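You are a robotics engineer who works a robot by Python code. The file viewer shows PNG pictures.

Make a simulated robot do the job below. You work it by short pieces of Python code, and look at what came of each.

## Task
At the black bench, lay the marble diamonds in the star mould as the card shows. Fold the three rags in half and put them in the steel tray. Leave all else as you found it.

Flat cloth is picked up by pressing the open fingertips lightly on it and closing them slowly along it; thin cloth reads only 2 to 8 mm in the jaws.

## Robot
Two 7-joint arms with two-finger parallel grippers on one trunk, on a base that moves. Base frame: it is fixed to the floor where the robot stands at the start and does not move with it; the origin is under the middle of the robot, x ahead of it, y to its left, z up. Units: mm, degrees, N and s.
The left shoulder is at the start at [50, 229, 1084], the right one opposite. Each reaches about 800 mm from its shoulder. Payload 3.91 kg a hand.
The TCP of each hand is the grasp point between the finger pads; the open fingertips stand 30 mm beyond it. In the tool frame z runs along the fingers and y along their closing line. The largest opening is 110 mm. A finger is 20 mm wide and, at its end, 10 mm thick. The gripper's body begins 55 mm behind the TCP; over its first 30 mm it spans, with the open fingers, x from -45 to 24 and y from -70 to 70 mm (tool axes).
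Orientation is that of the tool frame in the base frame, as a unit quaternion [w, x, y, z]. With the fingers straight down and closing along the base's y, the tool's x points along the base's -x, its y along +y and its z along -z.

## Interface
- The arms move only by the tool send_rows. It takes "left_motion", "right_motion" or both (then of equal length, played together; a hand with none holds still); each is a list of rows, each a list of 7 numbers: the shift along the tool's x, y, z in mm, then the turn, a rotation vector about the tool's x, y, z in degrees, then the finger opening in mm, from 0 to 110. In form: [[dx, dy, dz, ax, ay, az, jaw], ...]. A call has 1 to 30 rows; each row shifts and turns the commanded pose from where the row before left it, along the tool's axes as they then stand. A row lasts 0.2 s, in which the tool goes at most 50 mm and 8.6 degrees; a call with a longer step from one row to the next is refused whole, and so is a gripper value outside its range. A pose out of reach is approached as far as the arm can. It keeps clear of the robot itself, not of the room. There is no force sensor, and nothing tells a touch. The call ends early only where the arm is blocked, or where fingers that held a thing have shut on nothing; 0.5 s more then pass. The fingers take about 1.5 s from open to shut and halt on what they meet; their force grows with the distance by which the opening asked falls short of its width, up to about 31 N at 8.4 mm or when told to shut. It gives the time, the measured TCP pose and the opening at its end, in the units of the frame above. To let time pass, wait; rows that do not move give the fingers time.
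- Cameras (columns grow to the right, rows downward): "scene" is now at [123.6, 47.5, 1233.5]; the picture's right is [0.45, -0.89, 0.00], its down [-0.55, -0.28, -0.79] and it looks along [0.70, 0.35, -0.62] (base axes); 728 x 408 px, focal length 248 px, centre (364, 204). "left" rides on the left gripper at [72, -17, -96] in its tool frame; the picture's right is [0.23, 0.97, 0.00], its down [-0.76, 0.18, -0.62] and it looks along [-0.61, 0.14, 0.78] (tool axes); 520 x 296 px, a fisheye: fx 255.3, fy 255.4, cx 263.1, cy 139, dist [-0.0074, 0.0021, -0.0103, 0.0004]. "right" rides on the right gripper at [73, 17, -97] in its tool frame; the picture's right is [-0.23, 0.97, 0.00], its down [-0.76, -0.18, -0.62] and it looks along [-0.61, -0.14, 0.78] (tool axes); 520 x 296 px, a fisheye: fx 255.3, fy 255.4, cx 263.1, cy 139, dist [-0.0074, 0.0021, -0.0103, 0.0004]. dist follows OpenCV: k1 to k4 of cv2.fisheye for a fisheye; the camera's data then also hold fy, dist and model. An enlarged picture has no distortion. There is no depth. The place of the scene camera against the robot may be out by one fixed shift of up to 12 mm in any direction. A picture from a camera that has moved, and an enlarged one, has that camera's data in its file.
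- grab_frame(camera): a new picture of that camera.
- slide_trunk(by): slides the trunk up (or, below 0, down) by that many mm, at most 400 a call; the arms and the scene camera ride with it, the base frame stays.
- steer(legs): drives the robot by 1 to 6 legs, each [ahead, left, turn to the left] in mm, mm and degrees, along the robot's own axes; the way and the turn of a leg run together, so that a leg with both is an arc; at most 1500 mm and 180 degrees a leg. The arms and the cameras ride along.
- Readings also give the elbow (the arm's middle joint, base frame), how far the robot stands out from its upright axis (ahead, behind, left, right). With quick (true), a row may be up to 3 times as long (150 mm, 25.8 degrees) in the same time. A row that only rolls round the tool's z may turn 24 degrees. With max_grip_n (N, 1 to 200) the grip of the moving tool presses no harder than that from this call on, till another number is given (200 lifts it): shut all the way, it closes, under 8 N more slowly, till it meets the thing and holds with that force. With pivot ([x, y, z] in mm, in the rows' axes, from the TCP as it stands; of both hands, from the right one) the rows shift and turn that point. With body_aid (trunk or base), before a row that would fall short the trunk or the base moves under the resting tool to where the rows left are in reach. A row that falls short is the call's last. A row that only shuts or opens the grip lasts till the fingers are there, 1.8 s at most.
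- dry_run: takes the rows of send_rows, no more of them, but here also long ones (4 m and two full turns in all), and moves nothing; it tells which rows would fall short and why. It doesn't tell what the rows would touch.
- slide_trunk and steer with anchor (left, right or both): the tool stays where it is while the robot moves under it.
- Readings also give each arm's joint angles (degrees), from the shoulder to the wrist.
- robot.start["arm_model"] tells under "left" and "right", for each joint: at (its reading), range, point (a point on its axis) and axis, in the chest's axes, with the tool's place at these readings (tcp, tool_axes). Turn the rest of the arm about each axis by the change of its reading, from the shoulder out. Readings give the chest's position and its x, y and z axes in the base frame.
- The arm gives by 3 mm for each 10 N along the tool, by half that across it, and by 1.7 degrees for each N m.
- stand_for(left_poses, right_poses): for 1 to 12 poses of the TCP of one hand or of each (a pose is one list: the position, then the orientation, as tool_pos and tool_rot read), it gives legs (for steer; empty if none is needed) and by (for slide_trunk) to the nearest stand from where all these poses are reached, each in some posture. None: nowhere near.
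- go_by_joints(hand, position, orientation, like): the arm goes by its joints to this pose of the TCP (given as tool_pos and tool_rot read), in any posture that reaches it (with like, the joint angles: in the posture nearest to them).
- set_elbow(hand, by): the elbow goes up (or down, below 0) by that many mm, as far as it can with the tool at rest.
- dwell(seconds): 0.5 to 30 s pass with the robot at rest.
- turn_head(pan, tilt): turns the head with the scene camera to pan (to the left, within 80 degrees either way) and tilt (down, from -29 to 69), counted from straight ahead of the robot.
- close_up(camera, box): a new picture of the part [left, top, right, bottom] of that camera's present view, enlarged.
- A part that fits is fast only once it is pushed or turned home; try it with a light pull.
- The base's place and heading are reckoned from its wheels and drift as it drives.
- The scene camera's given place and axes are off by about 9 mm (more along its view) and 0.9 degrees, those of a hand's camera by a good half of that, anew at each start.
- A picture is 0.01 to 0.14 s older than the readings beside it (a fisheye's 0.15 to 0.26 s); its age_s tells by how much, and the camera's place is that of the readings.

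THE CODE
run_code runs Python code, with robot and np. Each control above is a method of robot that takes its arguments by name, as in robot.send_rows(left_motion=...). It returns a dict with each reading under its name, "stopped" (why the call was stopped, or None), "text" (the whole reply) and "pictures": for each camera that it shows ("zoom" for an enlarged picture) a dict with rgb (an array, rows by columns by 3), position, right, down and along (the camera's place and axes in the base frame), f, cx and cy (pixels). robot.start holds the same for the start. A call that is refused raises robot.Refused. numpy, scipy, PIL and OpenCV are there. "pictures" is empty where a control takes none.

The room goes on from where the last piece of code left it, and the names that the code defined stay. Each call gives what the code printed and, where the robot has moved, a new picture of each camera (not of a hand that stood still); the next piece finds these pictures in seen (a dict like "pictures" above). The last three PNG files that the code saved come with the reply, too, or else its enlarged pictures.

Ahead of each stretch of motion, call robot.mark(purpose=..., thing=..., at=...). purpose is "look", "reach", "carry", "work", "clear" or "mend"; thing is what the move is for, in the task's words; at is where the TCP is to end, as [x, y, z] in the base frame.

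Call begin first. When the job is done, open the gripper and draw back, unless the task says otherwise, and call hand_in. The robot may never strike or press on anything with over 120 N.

Request:
begin()

```text
The code runs in /workdir/runs/start0.
t: 0.0
left_tool_pos: [316.4, 372.3, 1040.8]
left_tool_rot: [-0.004, -0.001, 1.0, -0.002]
left_width: 110.0
left_joint angles: [6.4, 110.2, 11.9, 120.4, 117.2, -95.2, 32.7]
left_elbow: [56.9, 519.1, 1195.8]
right_tool_pos: [460.2, 11.4, 1037.9]
right_tool_rot: [-0.002, 0.0, 1.0, -0.004]
right_width: 110.0
right_joint angles: [109.6, 9.4, -90.3, 78.3, -71.6, 97.1, -110.1]
right_elbow: [341.0, -260.0, 1186.9]
trunk travel left (down, up): [-304.0, 199.0]
robot x, y, heading: [1.6, -1.1, 0.1]
stands out: [500.0, 300.0, 590.0, 320.0]
chest position: [0.3, -0.1, 1083.7]
chest axes: [[1.0, 0.0, 0.0], [0.0, 1.0, 0.0], [0.0, 0.0, 1.0]]
head pan, tilt: [26.7, 38.3]
at 0 s; pictures: scene, right, left
```

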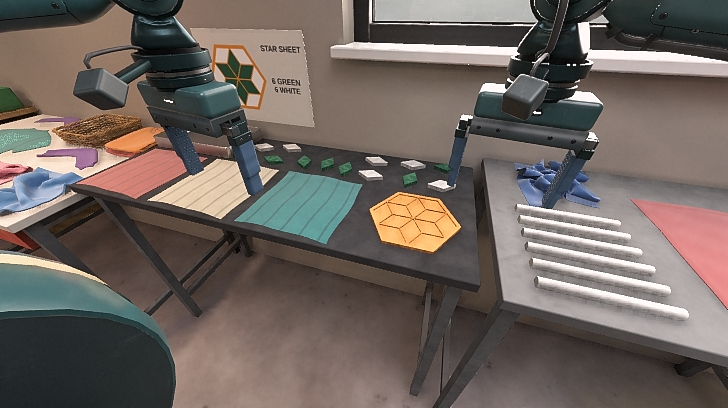

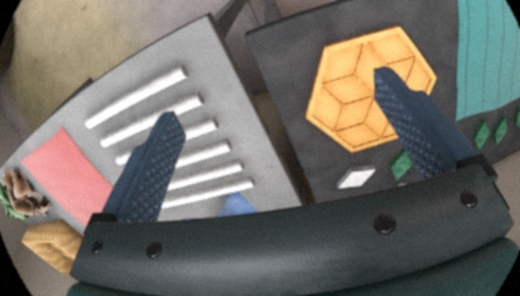

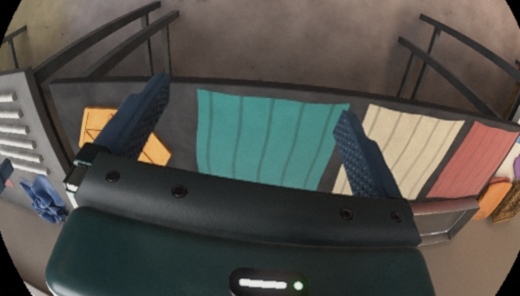

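```python
import numpy as np, cv2, json
from PIL import Image
print(robot.start.keys())
for k,v in robot.start['pictures'].items():
    print(k,{a:(b if a!='rgb' else b.shape) for a,b in v.items()})
print(robot.start['arm_model'])
print(robot.start['text'])
a=robot.close_up(camera='scene',box=[190,20,330,135])
b=robot.close_up(camera='scene',box=[350,140,480,260])
c=robot.close_up(camera='scene',box=[240,125,380,205])
Image.fromarray(a['pictures']['zoom']['rgb']).save('a.png')
Image.fromarray(b['pictures']['zoom']['rgb']).save('b.png')
Image.fromarray(c['pictures']['zoom']['rgb']).save('c.png')
print({k:(v if k!='rgb' else v.shape) for k,v in a['pictures']['zoom'].items()})
```

```text
dict_keys(['stopped', 'text', 't', 'left_tool_pos', 'left_tool_rot', 'left_width', 'left_joint angles', 'left_elbow', 'right_tool_pos', 'right_tool_rot', 'right_width', 'right_joint angles', 'right_elbow', 'trunk travel left (down, up)', 'robot x, y, heading', 'stands out', 'chest position', 'chest axes', 'head pan, tilt', 'pictures', 'arm_model'])
scene {'position': array([ 123.6,   47.5, 1233.5]), 'right': array([ 0.45 , -0.893,  0.   ]), 'down': array([-0.553 , -0.2786, -0.7852]), 'along': array([ 0.7012,  0.3533, -0.6192]), 'f': 248.3, 'cx': 364.0, 'cy': 204.0, 'age_s': 0.107, 'rgb': (408, 728, 3)}
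right {'position': array([ 388. ,   28.5, 1135. ]), 'right': array([ 0.2255,  0.9742, -0.0096]), 'down': array([ 0.7643, -0.1708,  0.6218]), 'along': array([ 0.6041, -0.1476, -0.7831]), 'f': 255.3, 'cx': 263.1, 'cy': 139.0, 'fy': 255.4, 'dist': array([-0.0074,  0.0021, -0.0103,  0.0004]), 'model': 'fisheye', 'age_s': 0.182, 'rgb': (296, 520, 3)}
left {'position': array([ 245.5,  357.5, 1137.8]), 'right': array([-0.2306,  0.973 , -0.0042]), 'down': array([0.7664, 0.1843, 0.6154]), 'along': array([ 0.5997,  0.1387, -0.7882]), 'f': 255.3, 'cx': 263.1, 'cy': 139.0, 'fy': 255.4, 'dist': array([-0.0074,  0.0021, -0.0103,  0.0004]), 'model': 'fisheye', 'age_s': 0.255, 'rgb': (296, 520, 3)}
{'left': {'at': [6.41, 110.16, 11.9, 120.37, 117.25, -95.23, 32.7], 'range': [[-66.0, 170.0], [-23.0, 147.0], [-147.0, 147.0], [2.0, 144.0], [-164.0, 164.0], [-115.0, 115.0], [-172.0, 172.0]], 'point': [[50.0, 164.6, 0.0], [50.0, 229.0, 0.0], [46.4, 316.3, 31.8], [57.1, 518.6, 112.2], [146.7, 482.6, 129.5], [318.0, 373.3, 147.3], [317.5, 373.0, 92.3]], 'axis': [[0.0, -1.0, 0.0], [0.9938, 0.0, 0.1116], [0.0385, -0.9387, -0.3424], [0.3075, 0.3372, -0.8898], [-0.8398, 0.5359, -0.0871], [-0.5386, -0.8425, 0.0091], [0.0083, 0.0055, 1.0]], 'slides': [False, False, False, False, False, False, False], 'tcp': [316.4, 372.2, -42.7], 'tool_axes': [[-1.0, -0.0019, 0.0083], [-0.0019, 1.0, -0.0055], [-0.0083, -0.0055, -1.0]]}, 'right': {'at': [109.57, 9.38, -90.32, 78.31, -71.58, 97.14, -110.06], 'range': [[-66.0, 170.0], [-23.0, 147.0], [-147.0, 147.0], [2.0, 144.0], [-164.0, 164.0], [-115.0, 115.0], [-172.0, 172.0]], 'point': [[50.0, -164.6, 0.0], [50.0, -229.0, 0.0], [136.5, -244.2, 30.7], [341.3, -259.8, 103.5], [391.6, -177.4, 120.8], [461.1, 12.9, 144.3], [460.9, 12.5, 89.3]], 'axis': [[0.0, -1.0, 0.0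], [0.335, 0.0, -0.9422], [0.9296, -0.163, 0.3305], [-0.3341, 0.0055, 0.9425], [0.3406, 0.9331, 0.1153], [-0.9394, 0.3429, 0.0003], [-0.0033, -0.0084, -1.0]], 'slides': [False, False, False, False, False, False, False], 'tcp': [460.4, 11.3, -45.7], 'tool_axes': [[-1.0, -0.0001, 0.0033], [-0.0001, 1.0, -0.0084], [-0.0033, -0.0084, -1.0]]}}
t: 0.0
left_tool_pos: [316.4, 372.3, 1040.8]
left_tool_rot: [-0.004, -0.001, 1.0, -0.002]
left_width: 110.0
left_joint angles: [6.4, 110.2, 11.9, 120.4, 117.2, -95.2, 32.7]
left_elbow: [56.9, 519.1, 1195.8]
right_tool_pos: [460.2, 11.4, 1037.9]
right_tool_rot: [-0.002, 0.0, 1.0, -0.004]
right_width: 110.0
right_joint angles: [109.6, 9.4, -90.3, 78.3, -71.6, 97.1, -110.1]
right_elbow: [341.0, -260.0, 1186.9]
trunk travel left (down, up): [-304.0, 199.0]
robot x, y, heading: [1.6, -1.1, 0.1]
stands out: [500.0, 300.0, 590.0, 320.0]
chest position: [0.3, -0.1, 1083.7]
chest axes: [[1.0, 0.0, 0.0], [0.0, 1.0, 0.0], [0.0, 0.0, 1.0]]
head pan, tilt: [26.7, 38.3]
{'position': array([ 123.6,   47.5, 1233.5]), 'right': array([ 0.45 , -0.893,  0.   ]), 'down': array([-0.553 , -0.2786, -0.7852]), 'along': array([ 0.7012,  0.3533, -0.6192]), 'f': 881.0, 'cx': 733.0, 'cy': 652.8, 'age_s': 0.107, 'rgb': (408, 728, 3)}
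at 0 s; pictures: a.png, b.png, c.png
```

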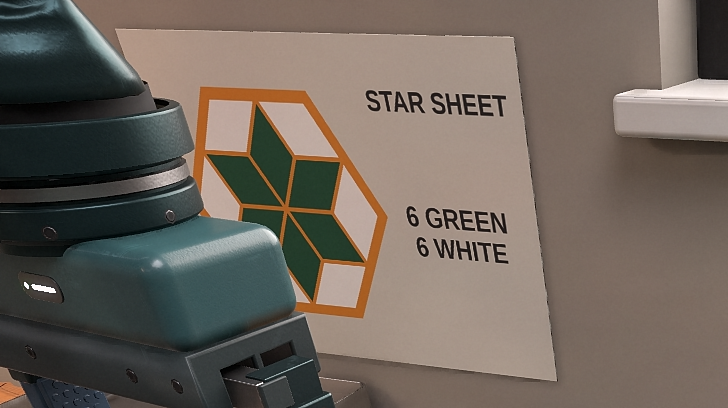

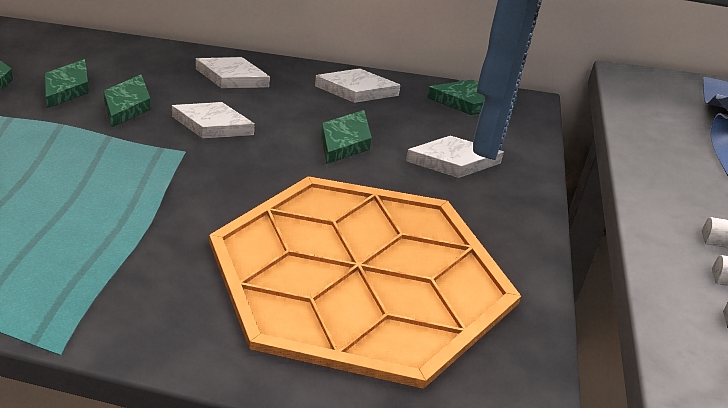

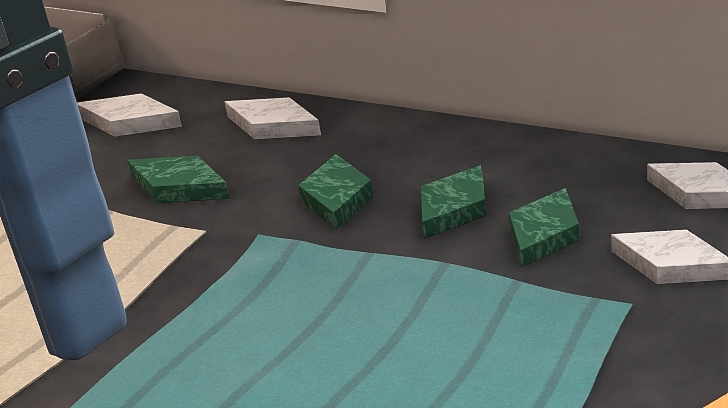

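```python
from scipy.spatial.transform import Rotation as R
np.set_printoptions(precision=1,suppress=True,linewidth=160)
def ray(p,u,v):
    x=(u-p['cx'])/p['f']; y=(v-p['cy'])/p.get('fy',p['f'])
    if p.get('model')=='fisheye':
        td=np.hypot(x,y); k=p['dist']; t=td
        for _ in range(20):
            t=td/(1+k[0]*t**2+k[1]*t**4+k[2]*t**6+k[3]*t**8)
        d=np.array([x/td*np.sin(t),y/td*np.sin(t),np.cos(t)]) if td>1e-9 else np.array([0,0,1.])
    else:
        d=np.array([x,y,1.])
    w=d[0]*p['right']+d[1]*p['down']+d[2]*p['along']
    return w/np.linalg.norm(w)
def onz(p,u,v,z):
    d=ray(p,u,v); return p['position']+d*(z-p['position'][2])/d[2]
def proj(p,P):
    P=np.asarray(P,float); d=P-p['position']
    x=d@p['right']; y=d@p['down']; z=d@p['along']
    if p.get('model')=='fisheye':
        r=np.hypot(x,y); t=np.arctan2(r,z); k=p['dist']
        td=t*(1+k[0]*t**2+k[1]*t**4+k[2]*t**6+k[3]*t**8)
        s=td/np.maximum(r,1e-9)
        return np.stack([p['cx']+p['f']*x*s,p['cy']+p['fy']*y*s],-1)
    return np.stack([p['cx']+p['f']*x/z,p['cy']+p.get('fy',p['f'])*y/z],-1)
def tri(obs):
    A=np.zeros((3,3));b=np.zeros(3)
    for p,u,v in obs:
        d=ray(p,u,v);M=np.eye(3)-np.outer(d,d);A+=M;b+=M@p['position']
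    X=np.linalg.solve(A,b)
    return X,[np.linalg.norm(np.cross(X-p['position'],ray(p,u,v))) for p,u,v in obs]
def zoom(cam,box,name=None):
    p=robot.close_up(camera=cam,box=[int(x) for x in box])['pictures']['zoom']
    if name: Image.fromarray(p['rgb']).save(name)
    return p
def ortho(p,x0,x1,y0,y1,z,s=2,name=None):
    # image up = +x, image left = +y
    xs=np.arange(x1,x0,-1/s); ys=np.arange(y1,y0,-1/s)
    X,Y=np.meshgrid(xs,ys,indexing='ij')
    uv=proj(p,np.stack([X,Y,np.full_like(X,z)],-1)).astype(np.float32)
    im=cv2.remap(p['rgb'],uv[...,0],uv[...,1],cv2.INTER_CUBIC)
    if name: Image.fromarray(im).save(name)
    return im
S0=robot.start['pictures']
zm=b['pictures']['zoom']; zt=c['pictures']['zoom']
zr=zoom('right',[290,10,470,200],'a.png')
zl=zoom('left',[170,60,380,200],'b.png')
zs=zoom('scene',[60,110,290,240],'c.png')
for z in (zr,zl,zs): print({k:(v if k!='rgb' else v.shape) for k,v in z.items()})
```

```text
{'position': array([ 388. ,   28.5, 1135. ]), 'right': array([ 0.2,  1. , -0. ]), 'down': array([ 0.8, -0.2,  0.6]), 'along': array([ 0.6, -0.1, -0.8]), 'f': 461.9, 'cx': -49.2, 'cy': 362.7, 'age_s': 0.182, 'rgb': (520, 520, 3)}
{'position': array([ 245.5,  357.5, 1137.8]), 'right': array([-0.2,  1. , -0. ]), 'down': array([0.8, 0.2, 0.6]), 'along': array([ 0.6,  0.1, -0.8]), 'f': 572.5, 'cx': 226.6, 'cy': 283.5, 'age_s': 0.255, 'rgb': (520, 520, 3)}
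{'position': array([ 123.6,   47.5, 1233.5]), 'right': array([ 0.5, -0.9,  0. ]), 'down': array([-0.6, -0.3, -0.8]), 'along': array([ 0.7,  0.4, -0.6]), 'f': 779.3, 'cx': 957.2, 'cy': 295.0, 'age_s': 0.107, 'rgb': (408, 728, 3)}
at 0 s; pictures: a.png, b.png, c.png
```

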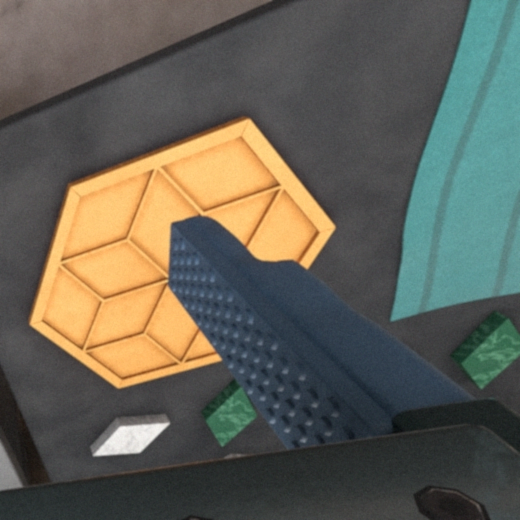

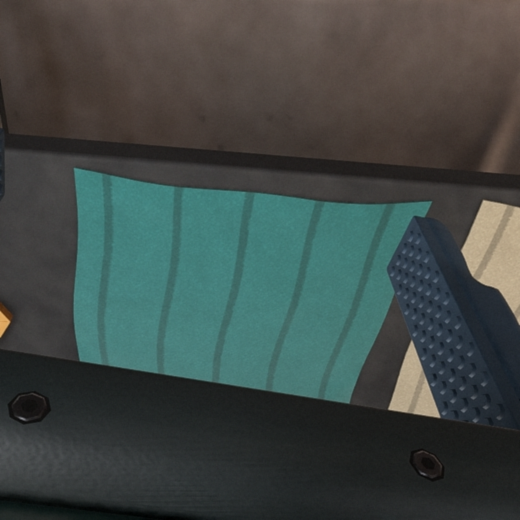

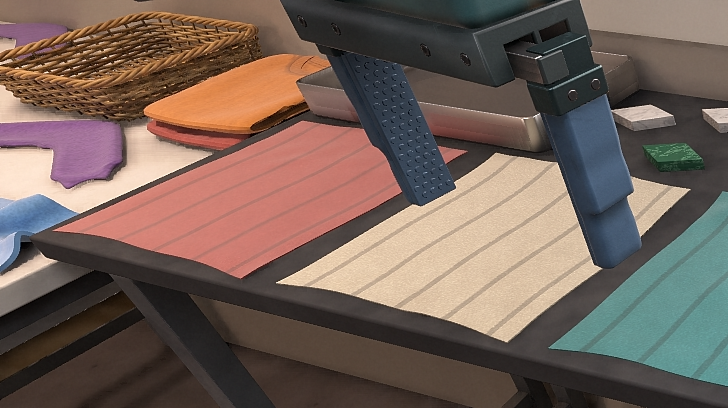

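```python
np.set_printoptions(precision=2)
print(tri([(zl,75,168),(zm,61,354)]))
print(tri([(zl,431,201),(zs,548,348)]))
print(tri([(zl,483,200),(zs,507,341)]))
print(tri([(zr,390,320),(zm,185,152)]))
print(tri([(zr,248,117),(zm,249,342)]))
print(tri([(zr,336,227),(zm,209,235)]))
print(tri([(zr,121,387),(zm,448,200)]))
print(tri([(zr,29,323),(zm,521,295)]))
print(tri([(zr,68,186),(zm,426,380)]))
```

```text
(array([430.16, 300.67, 809.07]), [np.float64(1.844114408990385), np.float64(1.844114408990405)])
(array([375.07, 510.27, 846.54]), [np.float64(5.045345347840178), np.float64(5.045345347840154)])
(array([363.62, 535.18, 853.22]), [np.float64(6.019470787114071), np.float64(6.019470787114071)])
(array([667.1 , 325.65, 821.21]), [np.float64(2.9390820269384546), np.float64(2.9390820269385425)])
(array([481.96, 185.05, 828.48]), [np.float64(0.4943049055672081), np.float64(0.4943049055672188)])
(array([567.23, 254.74, 829.23]), [np.float64(1.4690781842215124), np.float64(1.4690781842215286)])
(array([656.84, 102.66, 855.79]), [np.float64(0.8044177378883736), np.float64(0.8044177378883889)])
(array([584.63,  37.42, 848.5 ]), [np.float64(2.0497450831032054), np.float64(2.049745083103246)])
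(array([495.17,  75.09, 836.74]), [np.float64(1.4840614276399138), np.float64(1.4840614276399333)])
at 0 s; pictures: none, as the robot has not moved
```

```python
im=ortho(S0['scene'],300,1000,-200,1300,830,s=0.9,name='a.png')
z1=zoom('scene',[380,150,470,200],'b.png')
z2=zoom('scene',[365,185,475,260],'c.png')
for uv in [(70,186),(478,287),(476,166),(264,140)]:
    print(uv,onz(S0['scene'],*uv,830))
```

```text
(70, 186) [ 273.2 1074.3  830. ]
(478, 287) [454.46 -21.07 830.  ]
(476, 166) [923.12  41.95 830.  ]
(264, 140) [764.95 807.19 830.  ]
at 0 s; pictures: a.png, b.png, c.png
```

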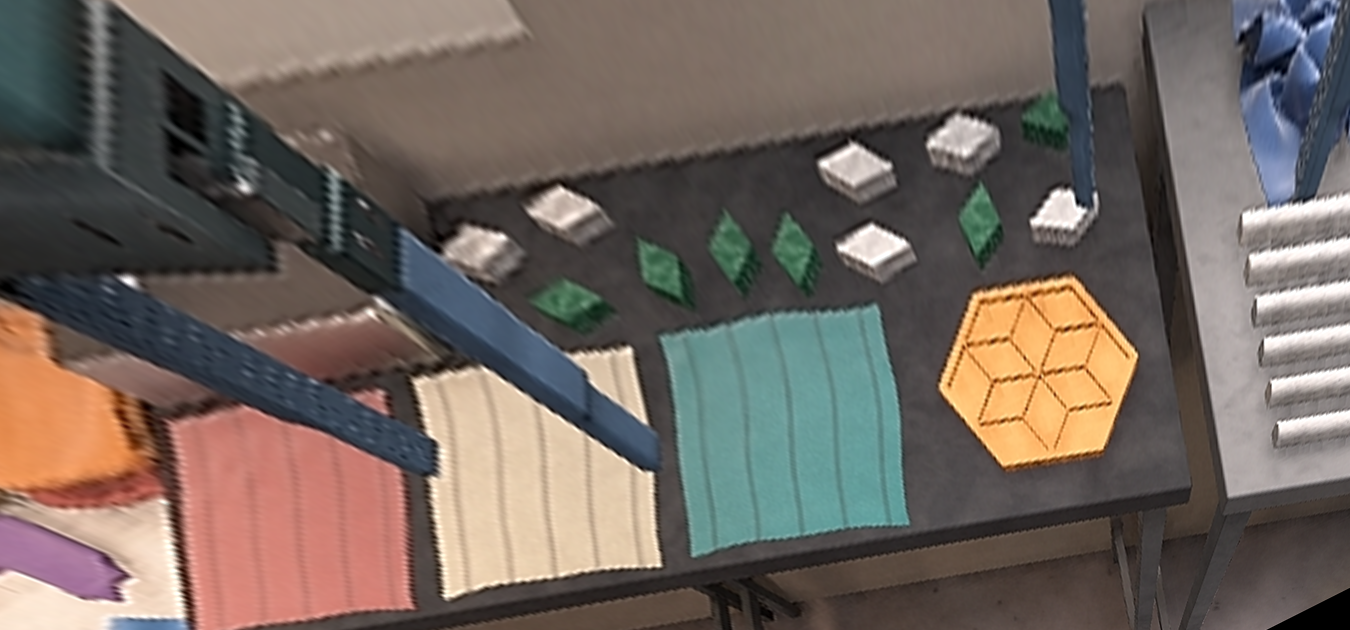

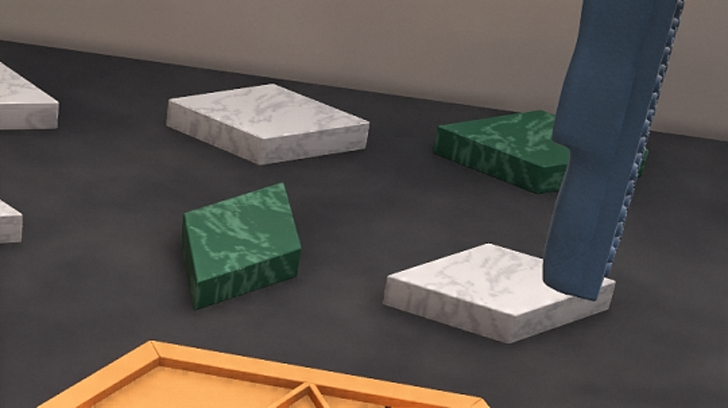

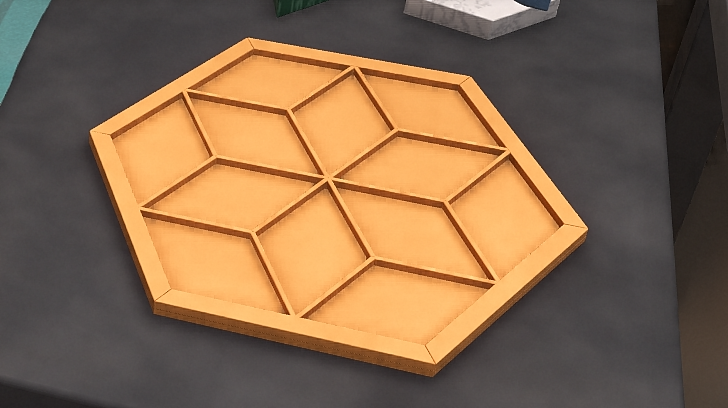

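```python
from scipy.optimize import least_squares
AM=robot.start['arm_model']
def fk(hand,q):
    m=AM[hand]; Rm=np.eye(3); t=np.zeros(3); pts=[]
    for i in range(7):
        ax=np.array(m['axis'][i]); ax=ax/np.linalg.norm(ax); p=np.array(m['point'][i])
        pts.append(Rm@p+t)
        Ri=R.from_rotvec(ax*np.radians(q[i]-m['at'][i])).as_matrix()
        t=t+Rm@(p-Ri@p); Rm=Rm@Ri
    return Rm@np.array(m['tcp'])+t, Rm@np.array(m['tool_axes']).T, np.array(pts)
for h in ('left','right'):
    P,Rt,pts=fk(h,AM[h]['at']); print(np.linalg.norm(pts[3]-pts[1]),np.linalg.norm(pts[5]-pts[3]),np.linalg.norm(P-pts[5]))
# lattice
def lat(a,ro):
    e=lambda d,r:[r*np.cos(np.radians(d)),r*np.sin(np.radians(d)),0]
    return np.array([[0,0,0]]+[e(30-60*i,a) for i in range(6)]+[e(-60*i,a*3**.5) for i in range(6)]+[e(30-60*i,ro) for i in range(6)])
uv=np.array([(329,179),(289,111),(396,130),(446,203),(373,258),(254,234),(215,157),(355,67),(508,151),(496,282),(296,316),(141,209),(186,92),(249,38),(471,76),(587,228),(435,364),(155,302),(90,131)],float)
def f(x):
    L=lat(x[5],x[6]); W=R.from_rotvec(np.radians(x[2:5])).apply(L)+[x[0],x[1],838]
    return (proj(z2,W)-uv).ravel()
r=least_squares(f,[580,147,0,0,9,48,108]); print(r.x,np.std(r.fun))
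# diamond
for pts in ([(168,99),(274,84),(369,122),(259,138)],[(386,277),(487,243),(615,282),(514,315)],[(184,214),(284,182),(300,249),(196,281)]):
    W=np.array([onz(z1,*p,842) for p in pts]); print(W.mean(0),np.linalg.norm(W-np.roll(W,1,0),axis=1),np.linalg.norm(W[0]-W[2]),np.linalg.norm(W[1]-W[3]))
def hgt(p,top,bot,z):
    T=onz(p,*top,z); r=least_squares(lambda h:proj(p,T-[0,0,h[0]])-bot,[5]); return r.x[0],r.fun
print(hgt(z1,(259,138),(259,165),842),hgt(z1,(514,315),(511,343),842),hgt(z1,(196,281),(196,309),842),hgt(z2,(435,364),(433,377),838),hgt(z2,(155,302),(155,314),838))
```

```text
310.65641792823146 300.68739581166346 190.00992079362592
310.6711766482369 300.63594262828923 190.00802614626573
[576.9  142.93  -0.29  -0.1    9.3   49.77 109.28] 1.0088471875101928
[825.72 224.97 842.  ] [44.46 46.17 44.96 46.89] 79.12787996368394 45.46604365783631
[746.83 114.69 842.  ] [45.44 46.24 46.09 45.13] 79.42029248095615 45.32250490114312
[736.18 205.67 842.  ] [44.09 46.24 46.2  44.78] 45.20977274893526 78.5701794734329
(np.float64(11.861056526784319), array([-3.51, -0.48])) (np.float64(11.398128179434595), array([-3.45, -0.83])) (np.float64(11.703975553411984), array([-3.22, -0.39])) (np.float64(7.304563411997277), array([-1.23, -0.32])) (np.float64(6.913308955102414), array([-0.71, -0.04]))
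at 0 s; pictures: none, as the robot has not moved
```

```python
def Rdown(yaw,pitch=0,roll=0):
    # yaw about z; pitch>0 leans the fingers forward (away from camera side)
    return R.from_euler('z',yaw,degrees=True)*R.from_euler('y',-pitch,degrees=True)*R.from_euler('x',roll,degrees=True)*R.from_quat([0,1,0,0])
def wq(r): 
    q=r.as_quat(); return [float(q[3]),float(q[0]),float(q[1]),float(q[2])]
def rq(q): return R.from_quat([q[1],q[2],q[3],q[0]])
D0={'g1':(444,167),'w1':(441,185),'w2':(413,164),'g2':(409,178),'w3':(376,160),'w4':(371,174),'g3':(345,167),'g4':(327,162),'g5':(304,160),'w5':(292,147),'g6':(273,158),'w6':(263,147)}
D0={k:onz(S0['scene'],*v,842) for k,v in D0.items()}
for k,v in D0.items(): print(k,v)
ps=lambda ks:[[*map(float,D0[k][:2]),865.]+wq(Rdown(9)) for k in ks]
m=[[583,147,865]+wq(Rdown(9))]
print(robot.stand_for(right_poses=ps(['g1','w1','w2','g2','w3','w4'])+m,left_poses=ps(['g3','g4','g5','w5','g6','w6'])+m))
print(robot.stand_for(left_poses=ps(['g1','w2','w3','w5','g6','w6'])+m))
print(robot.stand_for(right_poses=ps(['g1','w2','w3','w5','g6','w6'])+m))
```

```text
g1 [847.51 130.99 842.  ]
w1 [741.93 115.9  842.  ]
w2 [822.11 223.86 842.  ]
g2 [736.51 208.36 842.  ]
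w3 [793.1  340.69 842.  ]
w4 [706.52 317.63 842.  ]
g3 [707.64 408.56 842.  ]
g4 [709.33 476.92 842.  ]
g5 [686.68 551.87 842.  ]
w5 [745.85 650.61 842.  ]
g6 [651.45 652.59 842.  ]
w6 [698.97 743.63 842.  ]
{'stopped': None, 'text': 'legs: [[225.0, 225.0, 0.0], [0.0, 0.0, 15.0]]\nby: 100.0', 'legs': [[225.0, 225.0, 0.0], [0.0, 0.0, 15.0]], 'by': 100.0, 'pictures': {}}
{'stopped': None, 'text': 'legs: [[225.0, 225.0, 0.0], [0.0, 0.0, -30.0]]\nby: 0.0', 'legs': [[225.0, 225.0, 0.0], [0.0, 0.0, -30.0]], 'by': 0.0, 'pictures': {}}
{'stopped': None, 'text': 'legs: [[225.0, 300.0, 0.0], [0.0, 0.0, 90.0]]\nby: 0.0', 'legs': [[225.0, 300.0, 0.0], [0.0, 0.0, 90.0]], 'by': 0.0, 'pictures': {}}
at 0 s; pictures: scene
```

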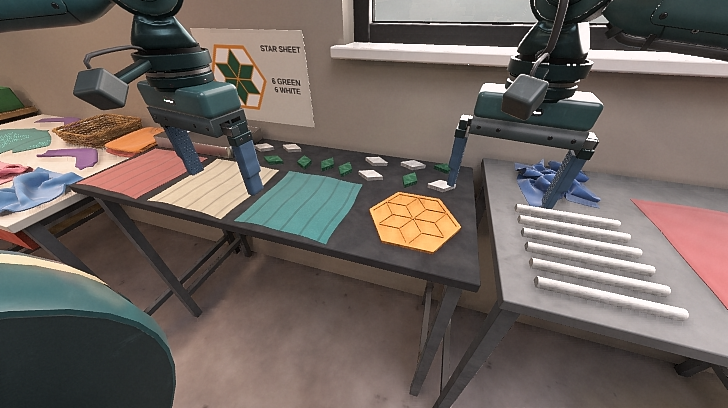

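```python
robot.mark(purpose='look',thing='floor in front of the black bench',at=[460,11,1038])
r=robot.turn_head(pan=15,tilt=62)
print(r['text'])
```

```text
t: 1.3
left_tool_pos: [316.4, 372.3, 1040.8]
left_tool_rot: [-0.004, -0.001, 1.0, -0.002]
left_width: 110.0
left_joint angles: [6.4, 110.2, 11.9, 120.4, 117.2, -95.2, 32.7]
left_elbow: [56.9, 519.1, 1195.8]
right_tool_pos: [460.2, 11.4, 1037.9]
right_tool_rot: [-0.002, 0.0, 1.0, -0.004]
right_width: 110.0
right_joint angles: [109.6, 9.4, -90.3, 78.3, -71.6, 97.1, -110.1]
right_elbow: [341.0, -260.0, 1186.9]
trunk travel left (down, up): [-304.0, 199.0]
robot x, y, heading: [1.6, -1.1, 0.1]
stands out: [500.0, 300.0, 590.0, 320.0]
chest position: [0.3, -0.1, 1083.7]
chest axes: [[1.0, 0.0, 0.0], [0.0, 1.0, 0.0], [0.0, 0.0, 1.0]]
head pan, tilt: [15.0, 62.0]
at 1 s; pictures: scene
```

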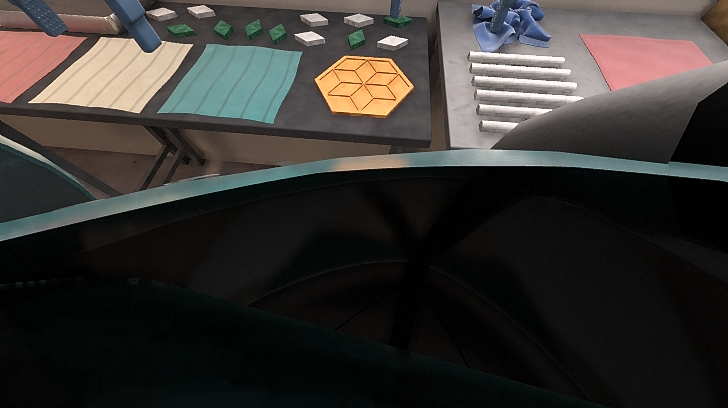

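```python
S1=seen['scene']; print({k:v for k,v in S1.items() if k!='rgb'})
zm2=zoom('scene',[300,45,430,125],'a.png')
zf=zoom('scene',[100,110,440,200],'b.png')
B0=np.array([454,-21.]); th=np.radians(9.4); Bx=np.array([np.cos(th),np.sin(th)]); By=np.array([-np.sin(th),np.cos(th)])
toB=lambda P:np.array([(np.array(P[:2])-B0)@Bx,(np.array(P[:2])-B0)@By])
for uv in [(413,394),(198,315),(246,255),(440,400)]:
    P=onz(S0['scene'],*uv,0); print(uv,P,toB(P))
for k,v in D0.items(): print(k,toB(v))
print(toB([577,143]),toB([0,0]))
for d in (200,300,380,420,460,500):
    P=B0+Bx*d+By*400
    s=robot.stand_for(left_poses=[[*map(float,P+By*220),865.]+wq(Rdown(9))],right_poses=[[*map(float,P-By*220),865.]+wq(Rdown(9))])
    print(d,s['text'],toB(s['legs'][0]) if s.get('legs') else None)
```

```text
{'position': array([ 102.8,   19.7, 1195.4]), 'right': array([ 0.26, -0.97,  0.  ]), 'down': array([-0.85, -0.23, -0.47]), 'along': array([ 0.45,  0.12, -0.88]), 'f': 248.3, 'cx': 364.0, 'cy': 204.0, 'age_s': 0.123}
(413, 394) [494.49  10.99   0.  ] [45.18 24.95]
(198, 315) [ 318.3  1097.35    0.  ] [  48.78 1125.5 ]
(246, 255) [ 714.31 1186.14    0.  ] [ 453.97 1148.42]
(440, 400) [524.23 -91.83   0.  ] [ 57.72 -81.34]
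g1 [413.05  85.68]
w1 [306.43  88.04]
w2 [403.16 181.45]
g2 [316.17 180.14]
w3 [393.62 301.45]
w4 [304.44 292.84]
g3 [320.39 382.37]
g4 [333.22 449.53]
g5 [323.12 527.17]
w5 [397.62 614.92]
g6 [304.82 632.3 ]
w6 [366.56 714.35]
[148.13 141.71] [-444.47   94.87]
200 legs: [[150.0, 225.0, 0.0]]
by: 0.0 [-259.74  292.35]
300 legs: [[225.0, 225.0, 0.0]]
by: 0.0 [-185.75  280.1 ]
380 legs: [[225.0, 375.0, 0.0], [0.0, 0.0, 15.0]]
by: 0.0 [-161.25  428.08]
420 legs: [[225.0, 450.0, 0.0]]
by: 0.0 [-149.    502.08]
460 legs: None
by: None None
500 legs: None
by: None None
at 1 s; pictures: scene, a.png, b.png
```

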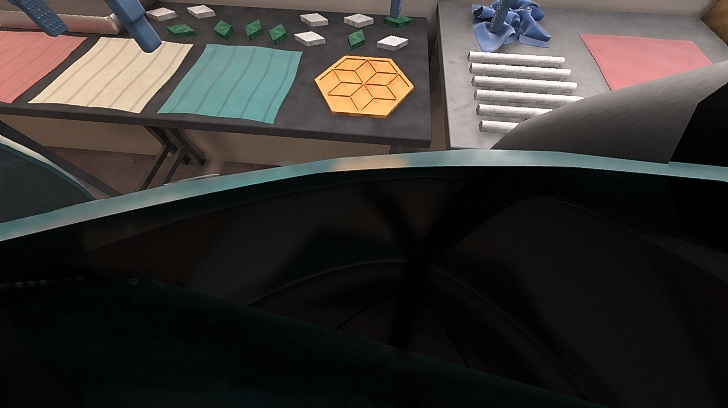

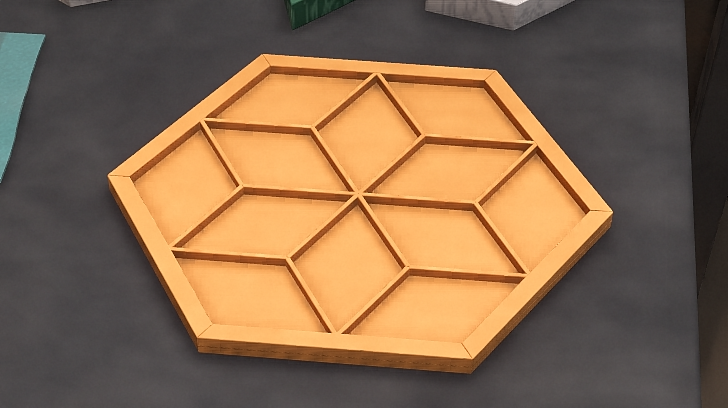

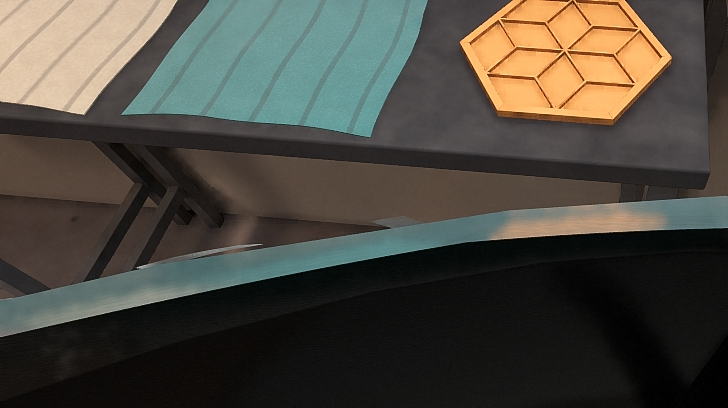

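```python
for uv in [(262,255),(330,272),(418,295),(600,345)]:
    P=onz(S0['scene'],*uv,0); print(uv,P,toB(P))
def ondepth(p,u,v,d):
    r_=ray(p,u,v); t=(d-toB(p['position'])[0])/(r_[:2]@Bx); P=p['position']+t*r_; return np.r_[toB(P),P[2]]
for uv in [(331,47),(331,57),(355,42),(500,50),(500,63),(315,126),(302,30)]:
    print(uv,ondepth(S0['scene'],*uv,490),ondepth(S0['scene'],*uv,430))
Image.fromarray(S0['scene']['rgb'][0:200,280:560]).resize((1120,800),Image.BICUBIC).save('a.png')
def ik(hand,P,Rt,q0,w=0.02):
    m=AM[hand]; lo=np.array(m['range'])[:,0]; hi=np.array(m['range'])[:,1]; mid=(lo+hi)/2
    def f(q):
        p,r_,_=fk(hand,q); return np.r_[p-P,R.from_matrix(r_@Rt.T).as_rotvec()*300,w*((q-mid)/(hi-lo)*2)**3*30]
    s=least_squares(f,np.clip(q0,lo+1,hi-1),bounds=(lo,hi),max_nfev=60)
    return s.x,np.linalg.norm(s.fun[:6]),np.min(np.minimum(s.x-lo,hi-s.x))
def test(d,l,hd,hand,pts,zc=1084):
    out=[]
    for (pd,pl) in pts:
        v=R.from_euler('z',-hd,degrees=True).apply([pd-d,pl-l,870-zc])
        q,e,mg=ik(hand,v,Rdown(-hd).as_matrix(),AM[hand]['at'] if hand=='right' else [90,20,90,70,70,-90,100])
        out.append((round(e),round(mg)))
    return out
for st in [(-190,300,0),(-190,300,-9),(-190,340,-9),(-190,280,-15),(-190,380,0)]:
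    print(st,'R',test(*st,'right',[(413,86),(394,301),(320,382),(148,67),(85,105),(85,180),(148,217)]),'L',test(*st,'left',[(398,615),(366,714),(320,382),(148,217),(210,180),(148,142),(148,100),(190,142)]))
```

```text
(262, 255) [ 760.14 1095.2     0.  ] [ 484.33 1051.21]
(330, 272) [845.36 637.88   0.  ] [493.71 586.11]
(418, 295) [934.71 125.     0.  ] [498.1   65.53]
(600, 345) [1067.33 -709.53    0.  ] [ 492.64 -779.46]
(331, 47) [ 490.    476.23 1142.36] [ 430.    449.79 1149.15]
(331, 57) [ 490.    478.55 1116.3 ] [ 430.    451.94 1125.04]
(355, 42) [ 490.    400.01 1156.98] [ 430.    379.24 1162.68]
(500, 50) [ 490.     11.89 1150.34] [ 430.     20.06 1156.54]
(500, 63) [ 490.      2.94 1121.77] [ 430.     11.78 1130.1 ]
(315, 126) [490.   562.68 891.38] [430.   529.79 916.89]
(302, 30) [ 490.    566.09 1182.55] [ 430.    532.95 1186.35]
(-190, 300, 0) R [(0, 23), (0, 21), (0, 17), (0, 13), (0, 0), (0, 5), (0, 20)] L [(0, 5), (0, 14), (101, 0), (392, 0), (256, 0), (450, 0), (483, 0), (282, 0)]
(-190, 300, -9) R [(0, 13), (7, 0), (0, 0), (0, 21), (0, 8), (0, 12), (0, 28)] L [(0, 10), (0, 22), (77, 0), (272, 0), (237, 0), (295, 0), (308, 0), (265, 0)]
(-190, 340, -9) R [(0, 9), (0, 8), (0, 10), (0, 21), (0, 7), (0, 9), (0, 25)] L [(0, 6), (0, 16), (95, 0), (284, 0), (252, 0), (307, 0), (320, 0), (279, 0)]
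(-190, 280, -15) R [(4, 0), (41, 0), (41, 0), (0, 26), (0, 14), (0, 19), (0, 34)] L [(0, 20), (0, 21), (0, 23), (0, 28), (0, 26), (0, 31), (0, 24), (0, 32)]
(-190, 380, 0) R [(0, 14), (0, 31), (0, 31), (0, 15), (0, 1), (0, 0), (0, 14)] L [(0, 0), (0, 5), (134, 0), (454, 0), (287, 0), (512, 0), (545, 0), (316, 0)]
at 1 s; pictures: a.png
```

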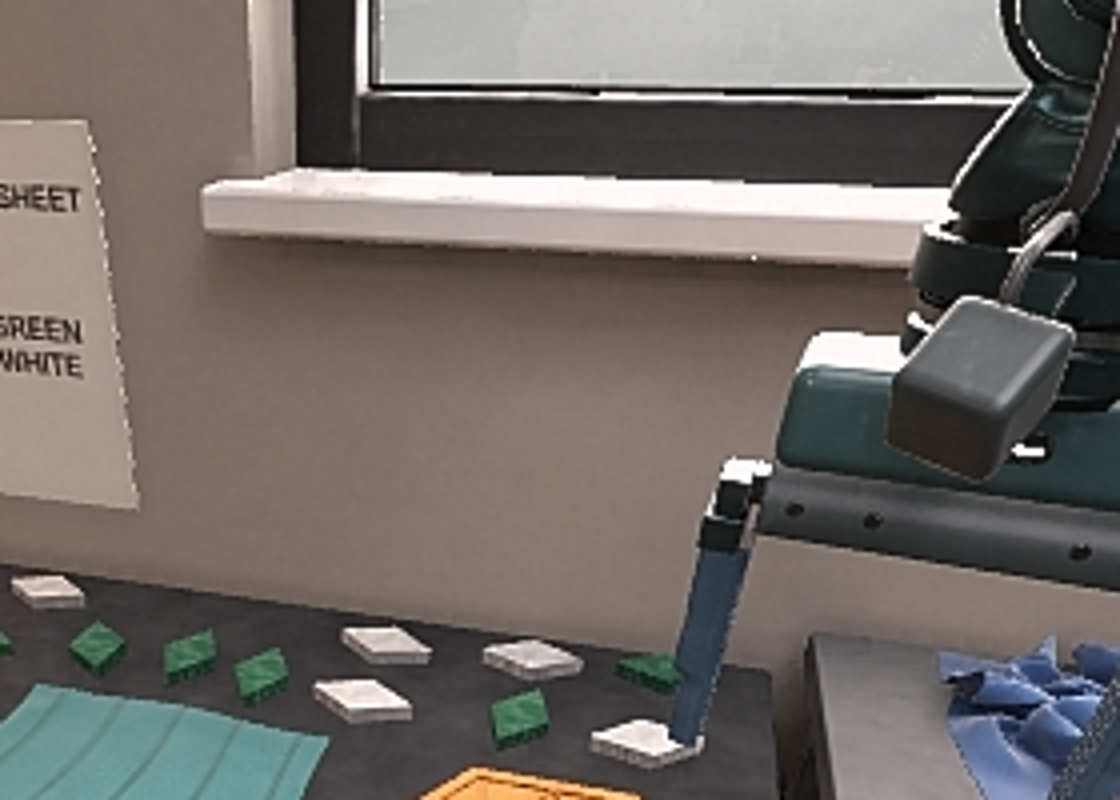

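```python
rng=np.random.default_rng(0)
def ikm(hand,P,Rt,seeds):
    best=None
    for q0 in seeds:
        q,e,mg=ik(hand,P,Rt,np.array(q0,float))
        if best is None or (e>1, e if e>1 else -mg)<(best[1]>1, best[1] if best[1]>1 else -best[2]): best=(q,e,mg)
    return best
SL=[AM['left']['at'],[90,10,90,70,70,-90,100],[90,10,60,70,110,-90,60],[70,10,60,70,110,-90,100]]
SR=[AM['right']['at'],[80,10,-60,70,-100,90,-60],[60,60,-40,100,-110,90,-60]]
def test(d,l,hd,hand,pts,zc=1084,show=False):
    out=[]
    for pt in pts:
        pd,pl=pt[:2]; yw=pt[2] if len(pt)>2 else 0
        v=R.from_euler('z',-hd,degrees=True).apply([pd-d,pl-l,870-zc])
        q,e,mg=ikm(hand,v,Rdown(yw-hd).as_matrix(),SR if hand=='right' else SL)
        out.append((round(e),round(mg)))
        if show: print(hand,pt,q.round(0),round(e))
    return out
test(-190,300,-9,'left',[(398,615),(366,714),(320,382),(148,217),(210,180),(148,142),(148,100),(190,142)],show=True)
test(-190,300,-9,'right',[(413,86),(394,301),(320,382),(148,67),(85,105),(85,180),(148,217)],show=True)
```

```text
left (398, 615) [ 78.  55. -76.  74.  82. -92.  26.] 0
left (366, 714) [ 74.  67. -71.  74.  83. -92.  15.] 0
left (320, 382) [ 79.  37. -79.  94.  81. -95.  65.] 0
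left (148, 217) [  96.   11. -100.  107.   93.  -80.  105.] 0
left (210, 180) [ 93.   5. -98.  89.  94. -82.  92.] 0
left (148, 142) [ 94.  -3. -98.  92.  93. -82. 103.] 0
left (148, 100) [ 82. -10. -86.  81.  82. -94. 100.] 0
left (190, 142) [ 93.  -2. -97.  84.  93. -83.  95.] 0
right (413, 86) [  89.    7.  -95.   38.  -86.   86. -159.] 0
right (394, 301) [  87.  -23.  -90.   17.  -92.   87. -149.] 7
right (320, 382) [  89.  -23.  -95.   39.  -87.   87. -128.] 0
right (148, 67) [  95.   50. -101.  123.  -91.   83. -116.] 0
right (85, 105) [  86.   49.  -92.  136.  -95.   88. -101.] 0
right (85, 180) [  99.   30. -104.  132.  -90.   78.  -88.] 0
right (148, 217) [  98.   21. -103.  116.  -87.   78.  -96.] 0
at 1 s; pictures: none, as the robot has not moved
```

```python
robot.mark(purpose='reach',thing='marble diamonds on the black bench',at=[675,251,1038])
r=robot.steer(legs=[[213,241,0]])
print(r['text'])
r=robot.turn_head(pan=0,tilt=40)
print(r['text'])
```

```text
t: 4.2
left_tool_pos: [532.5, 609.3, 1040.7]
left_tool_rot: [-0.004, -0.003, 1.0, -0.003]
left_width: 110.0
left_joint angles: [6.4, 110.2, 11.9, 120.4, 117.2, -95.2, 32.7]
left_elbow: [272.9, 754.0, 1196.1]
right_tool_pos: [678.1, 248.9, 1037.9]
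right_tool_rot: [-0.002, -0.003, 1.0, -0.004]
right_width: 110.0
right_joint angles: [109.6, 9.4, -90.3, 78.3, -71.6, 97.1, -110.1]
right_elbow: [560.0, -22.9, 1186.9]
trunk travel left (down, up): [-304.0, 199.0]
robot x, y, heading: [221.6, 232.9, 0.4]
stands out: [500.0, 300.0, 590.0, 320.0]
chest position: [217.8, 235.6, 1083.6]
chest axes: [[1.0, 0.0045, 0.0], [-0.0045, 1.0, -0.0002], [0.0, 0.0002, 1.0]]
head pan, tilt: [15.0, 62.0]
t: 5.4
left_tool_pos: [532.7, 609.5, 1040.8]
left_tool_rot: [-0.004, -0.003, 1.0, -0.003]
left_width: 110.0
left_joint angles: [6.4, 110.2, 11.9, 120.4, 117.2, -95.2, 32.7]
left_elbow: [273.0, 754.8, 1195.9]
right_tool_pos: [678.4, 248.9, 1038.0]
right_tool_rot: [-0.002, -0.003, 1.0, -0.004]
right_width: 110.0
right_joint angles: [109.6, 9.4, -90.3, 78.3, -71.6, 97.1, -110.1]
right_elbow: [560.0, -22.9, 1186.9]
trunk travel left (down, up): [-304.0, 199.0]
robot x, y, heading: [221.8, 233.1, 0.4]
stands out: [500.0, 300.0, 590.0, 320.0]
chest position: [218.0, 235.7, 1083.6]
chest axes: [[1.0, 0.0045, 0.0], [-0.0045, 1.0, 0.0], [0.0, 0.0, 1.0]]
head pan, tilt: [0.0, 40.1]
at 5 s; pictures: scene, right, left
```

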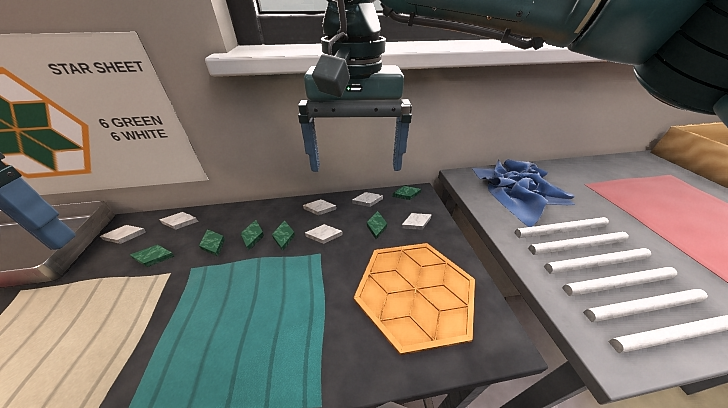

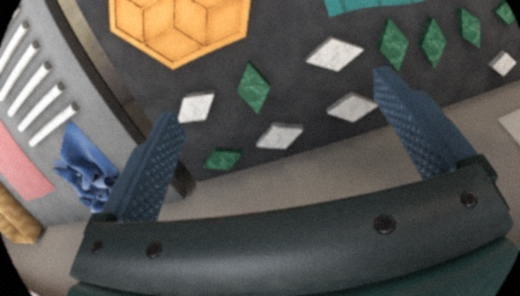

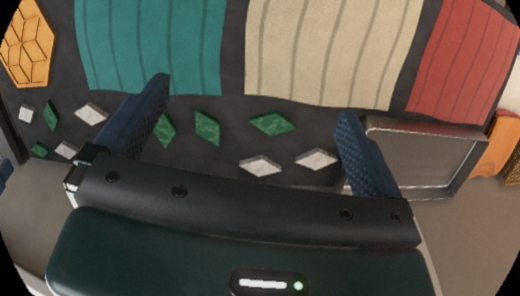

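```python
S2=dict(seen); ST=r
Zm=zoom('scene',[345,235,485,360],'a.png')
Za=zoom('scene',[295,178,440,250],'b.png')
Zb=zoom('scene',[95,200,300,275],'c.png')
print({k:v for k,v in S2['scene'].items() if k!='rgb'})
```

```text
{'position': array([ 351.2,  236.4, 1230.1]), 'right': array([ 0.01, -1.  ,  0.  ]), 'down': array([-0.64, -0.  , -0.76]), 'along': array([ 0.76,  0.  , -0.64]), 'f': 248.3, 'cx': 364.0, 'cy': 204.0, 'age_s': 0.124}
at 5 s; pictures: a.png, b.png, c.png
```

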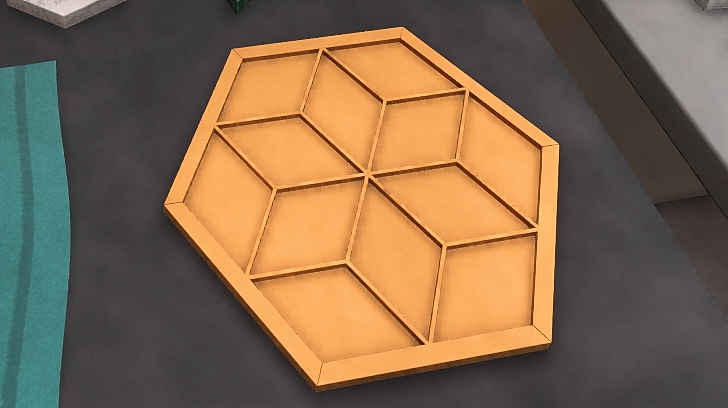

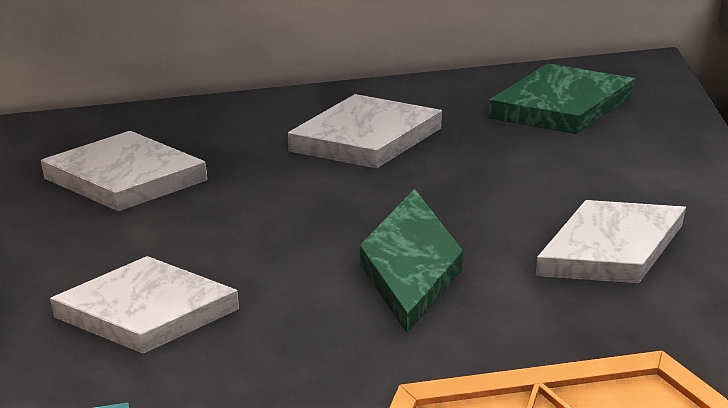

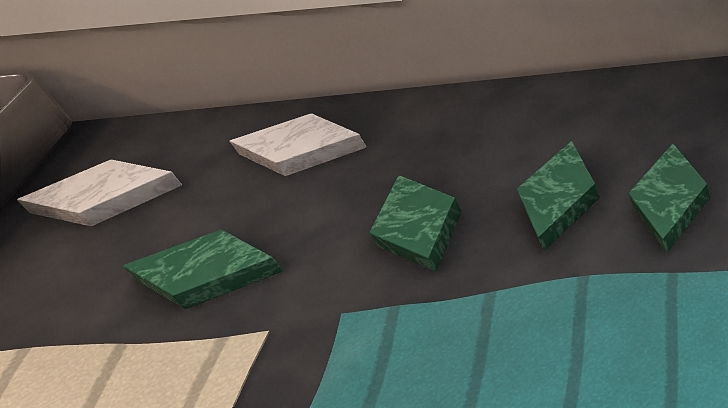

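```python
Zr=zoom('right',[165,20,385,185],'a.png')
Zl=zoom('left',[150,80,360,195],'b.png')
Zh=zoom('scene',[280,40,430,180],'c.png')
```

```text
at 5 s; pictures: a.png, b.png, c.png
```

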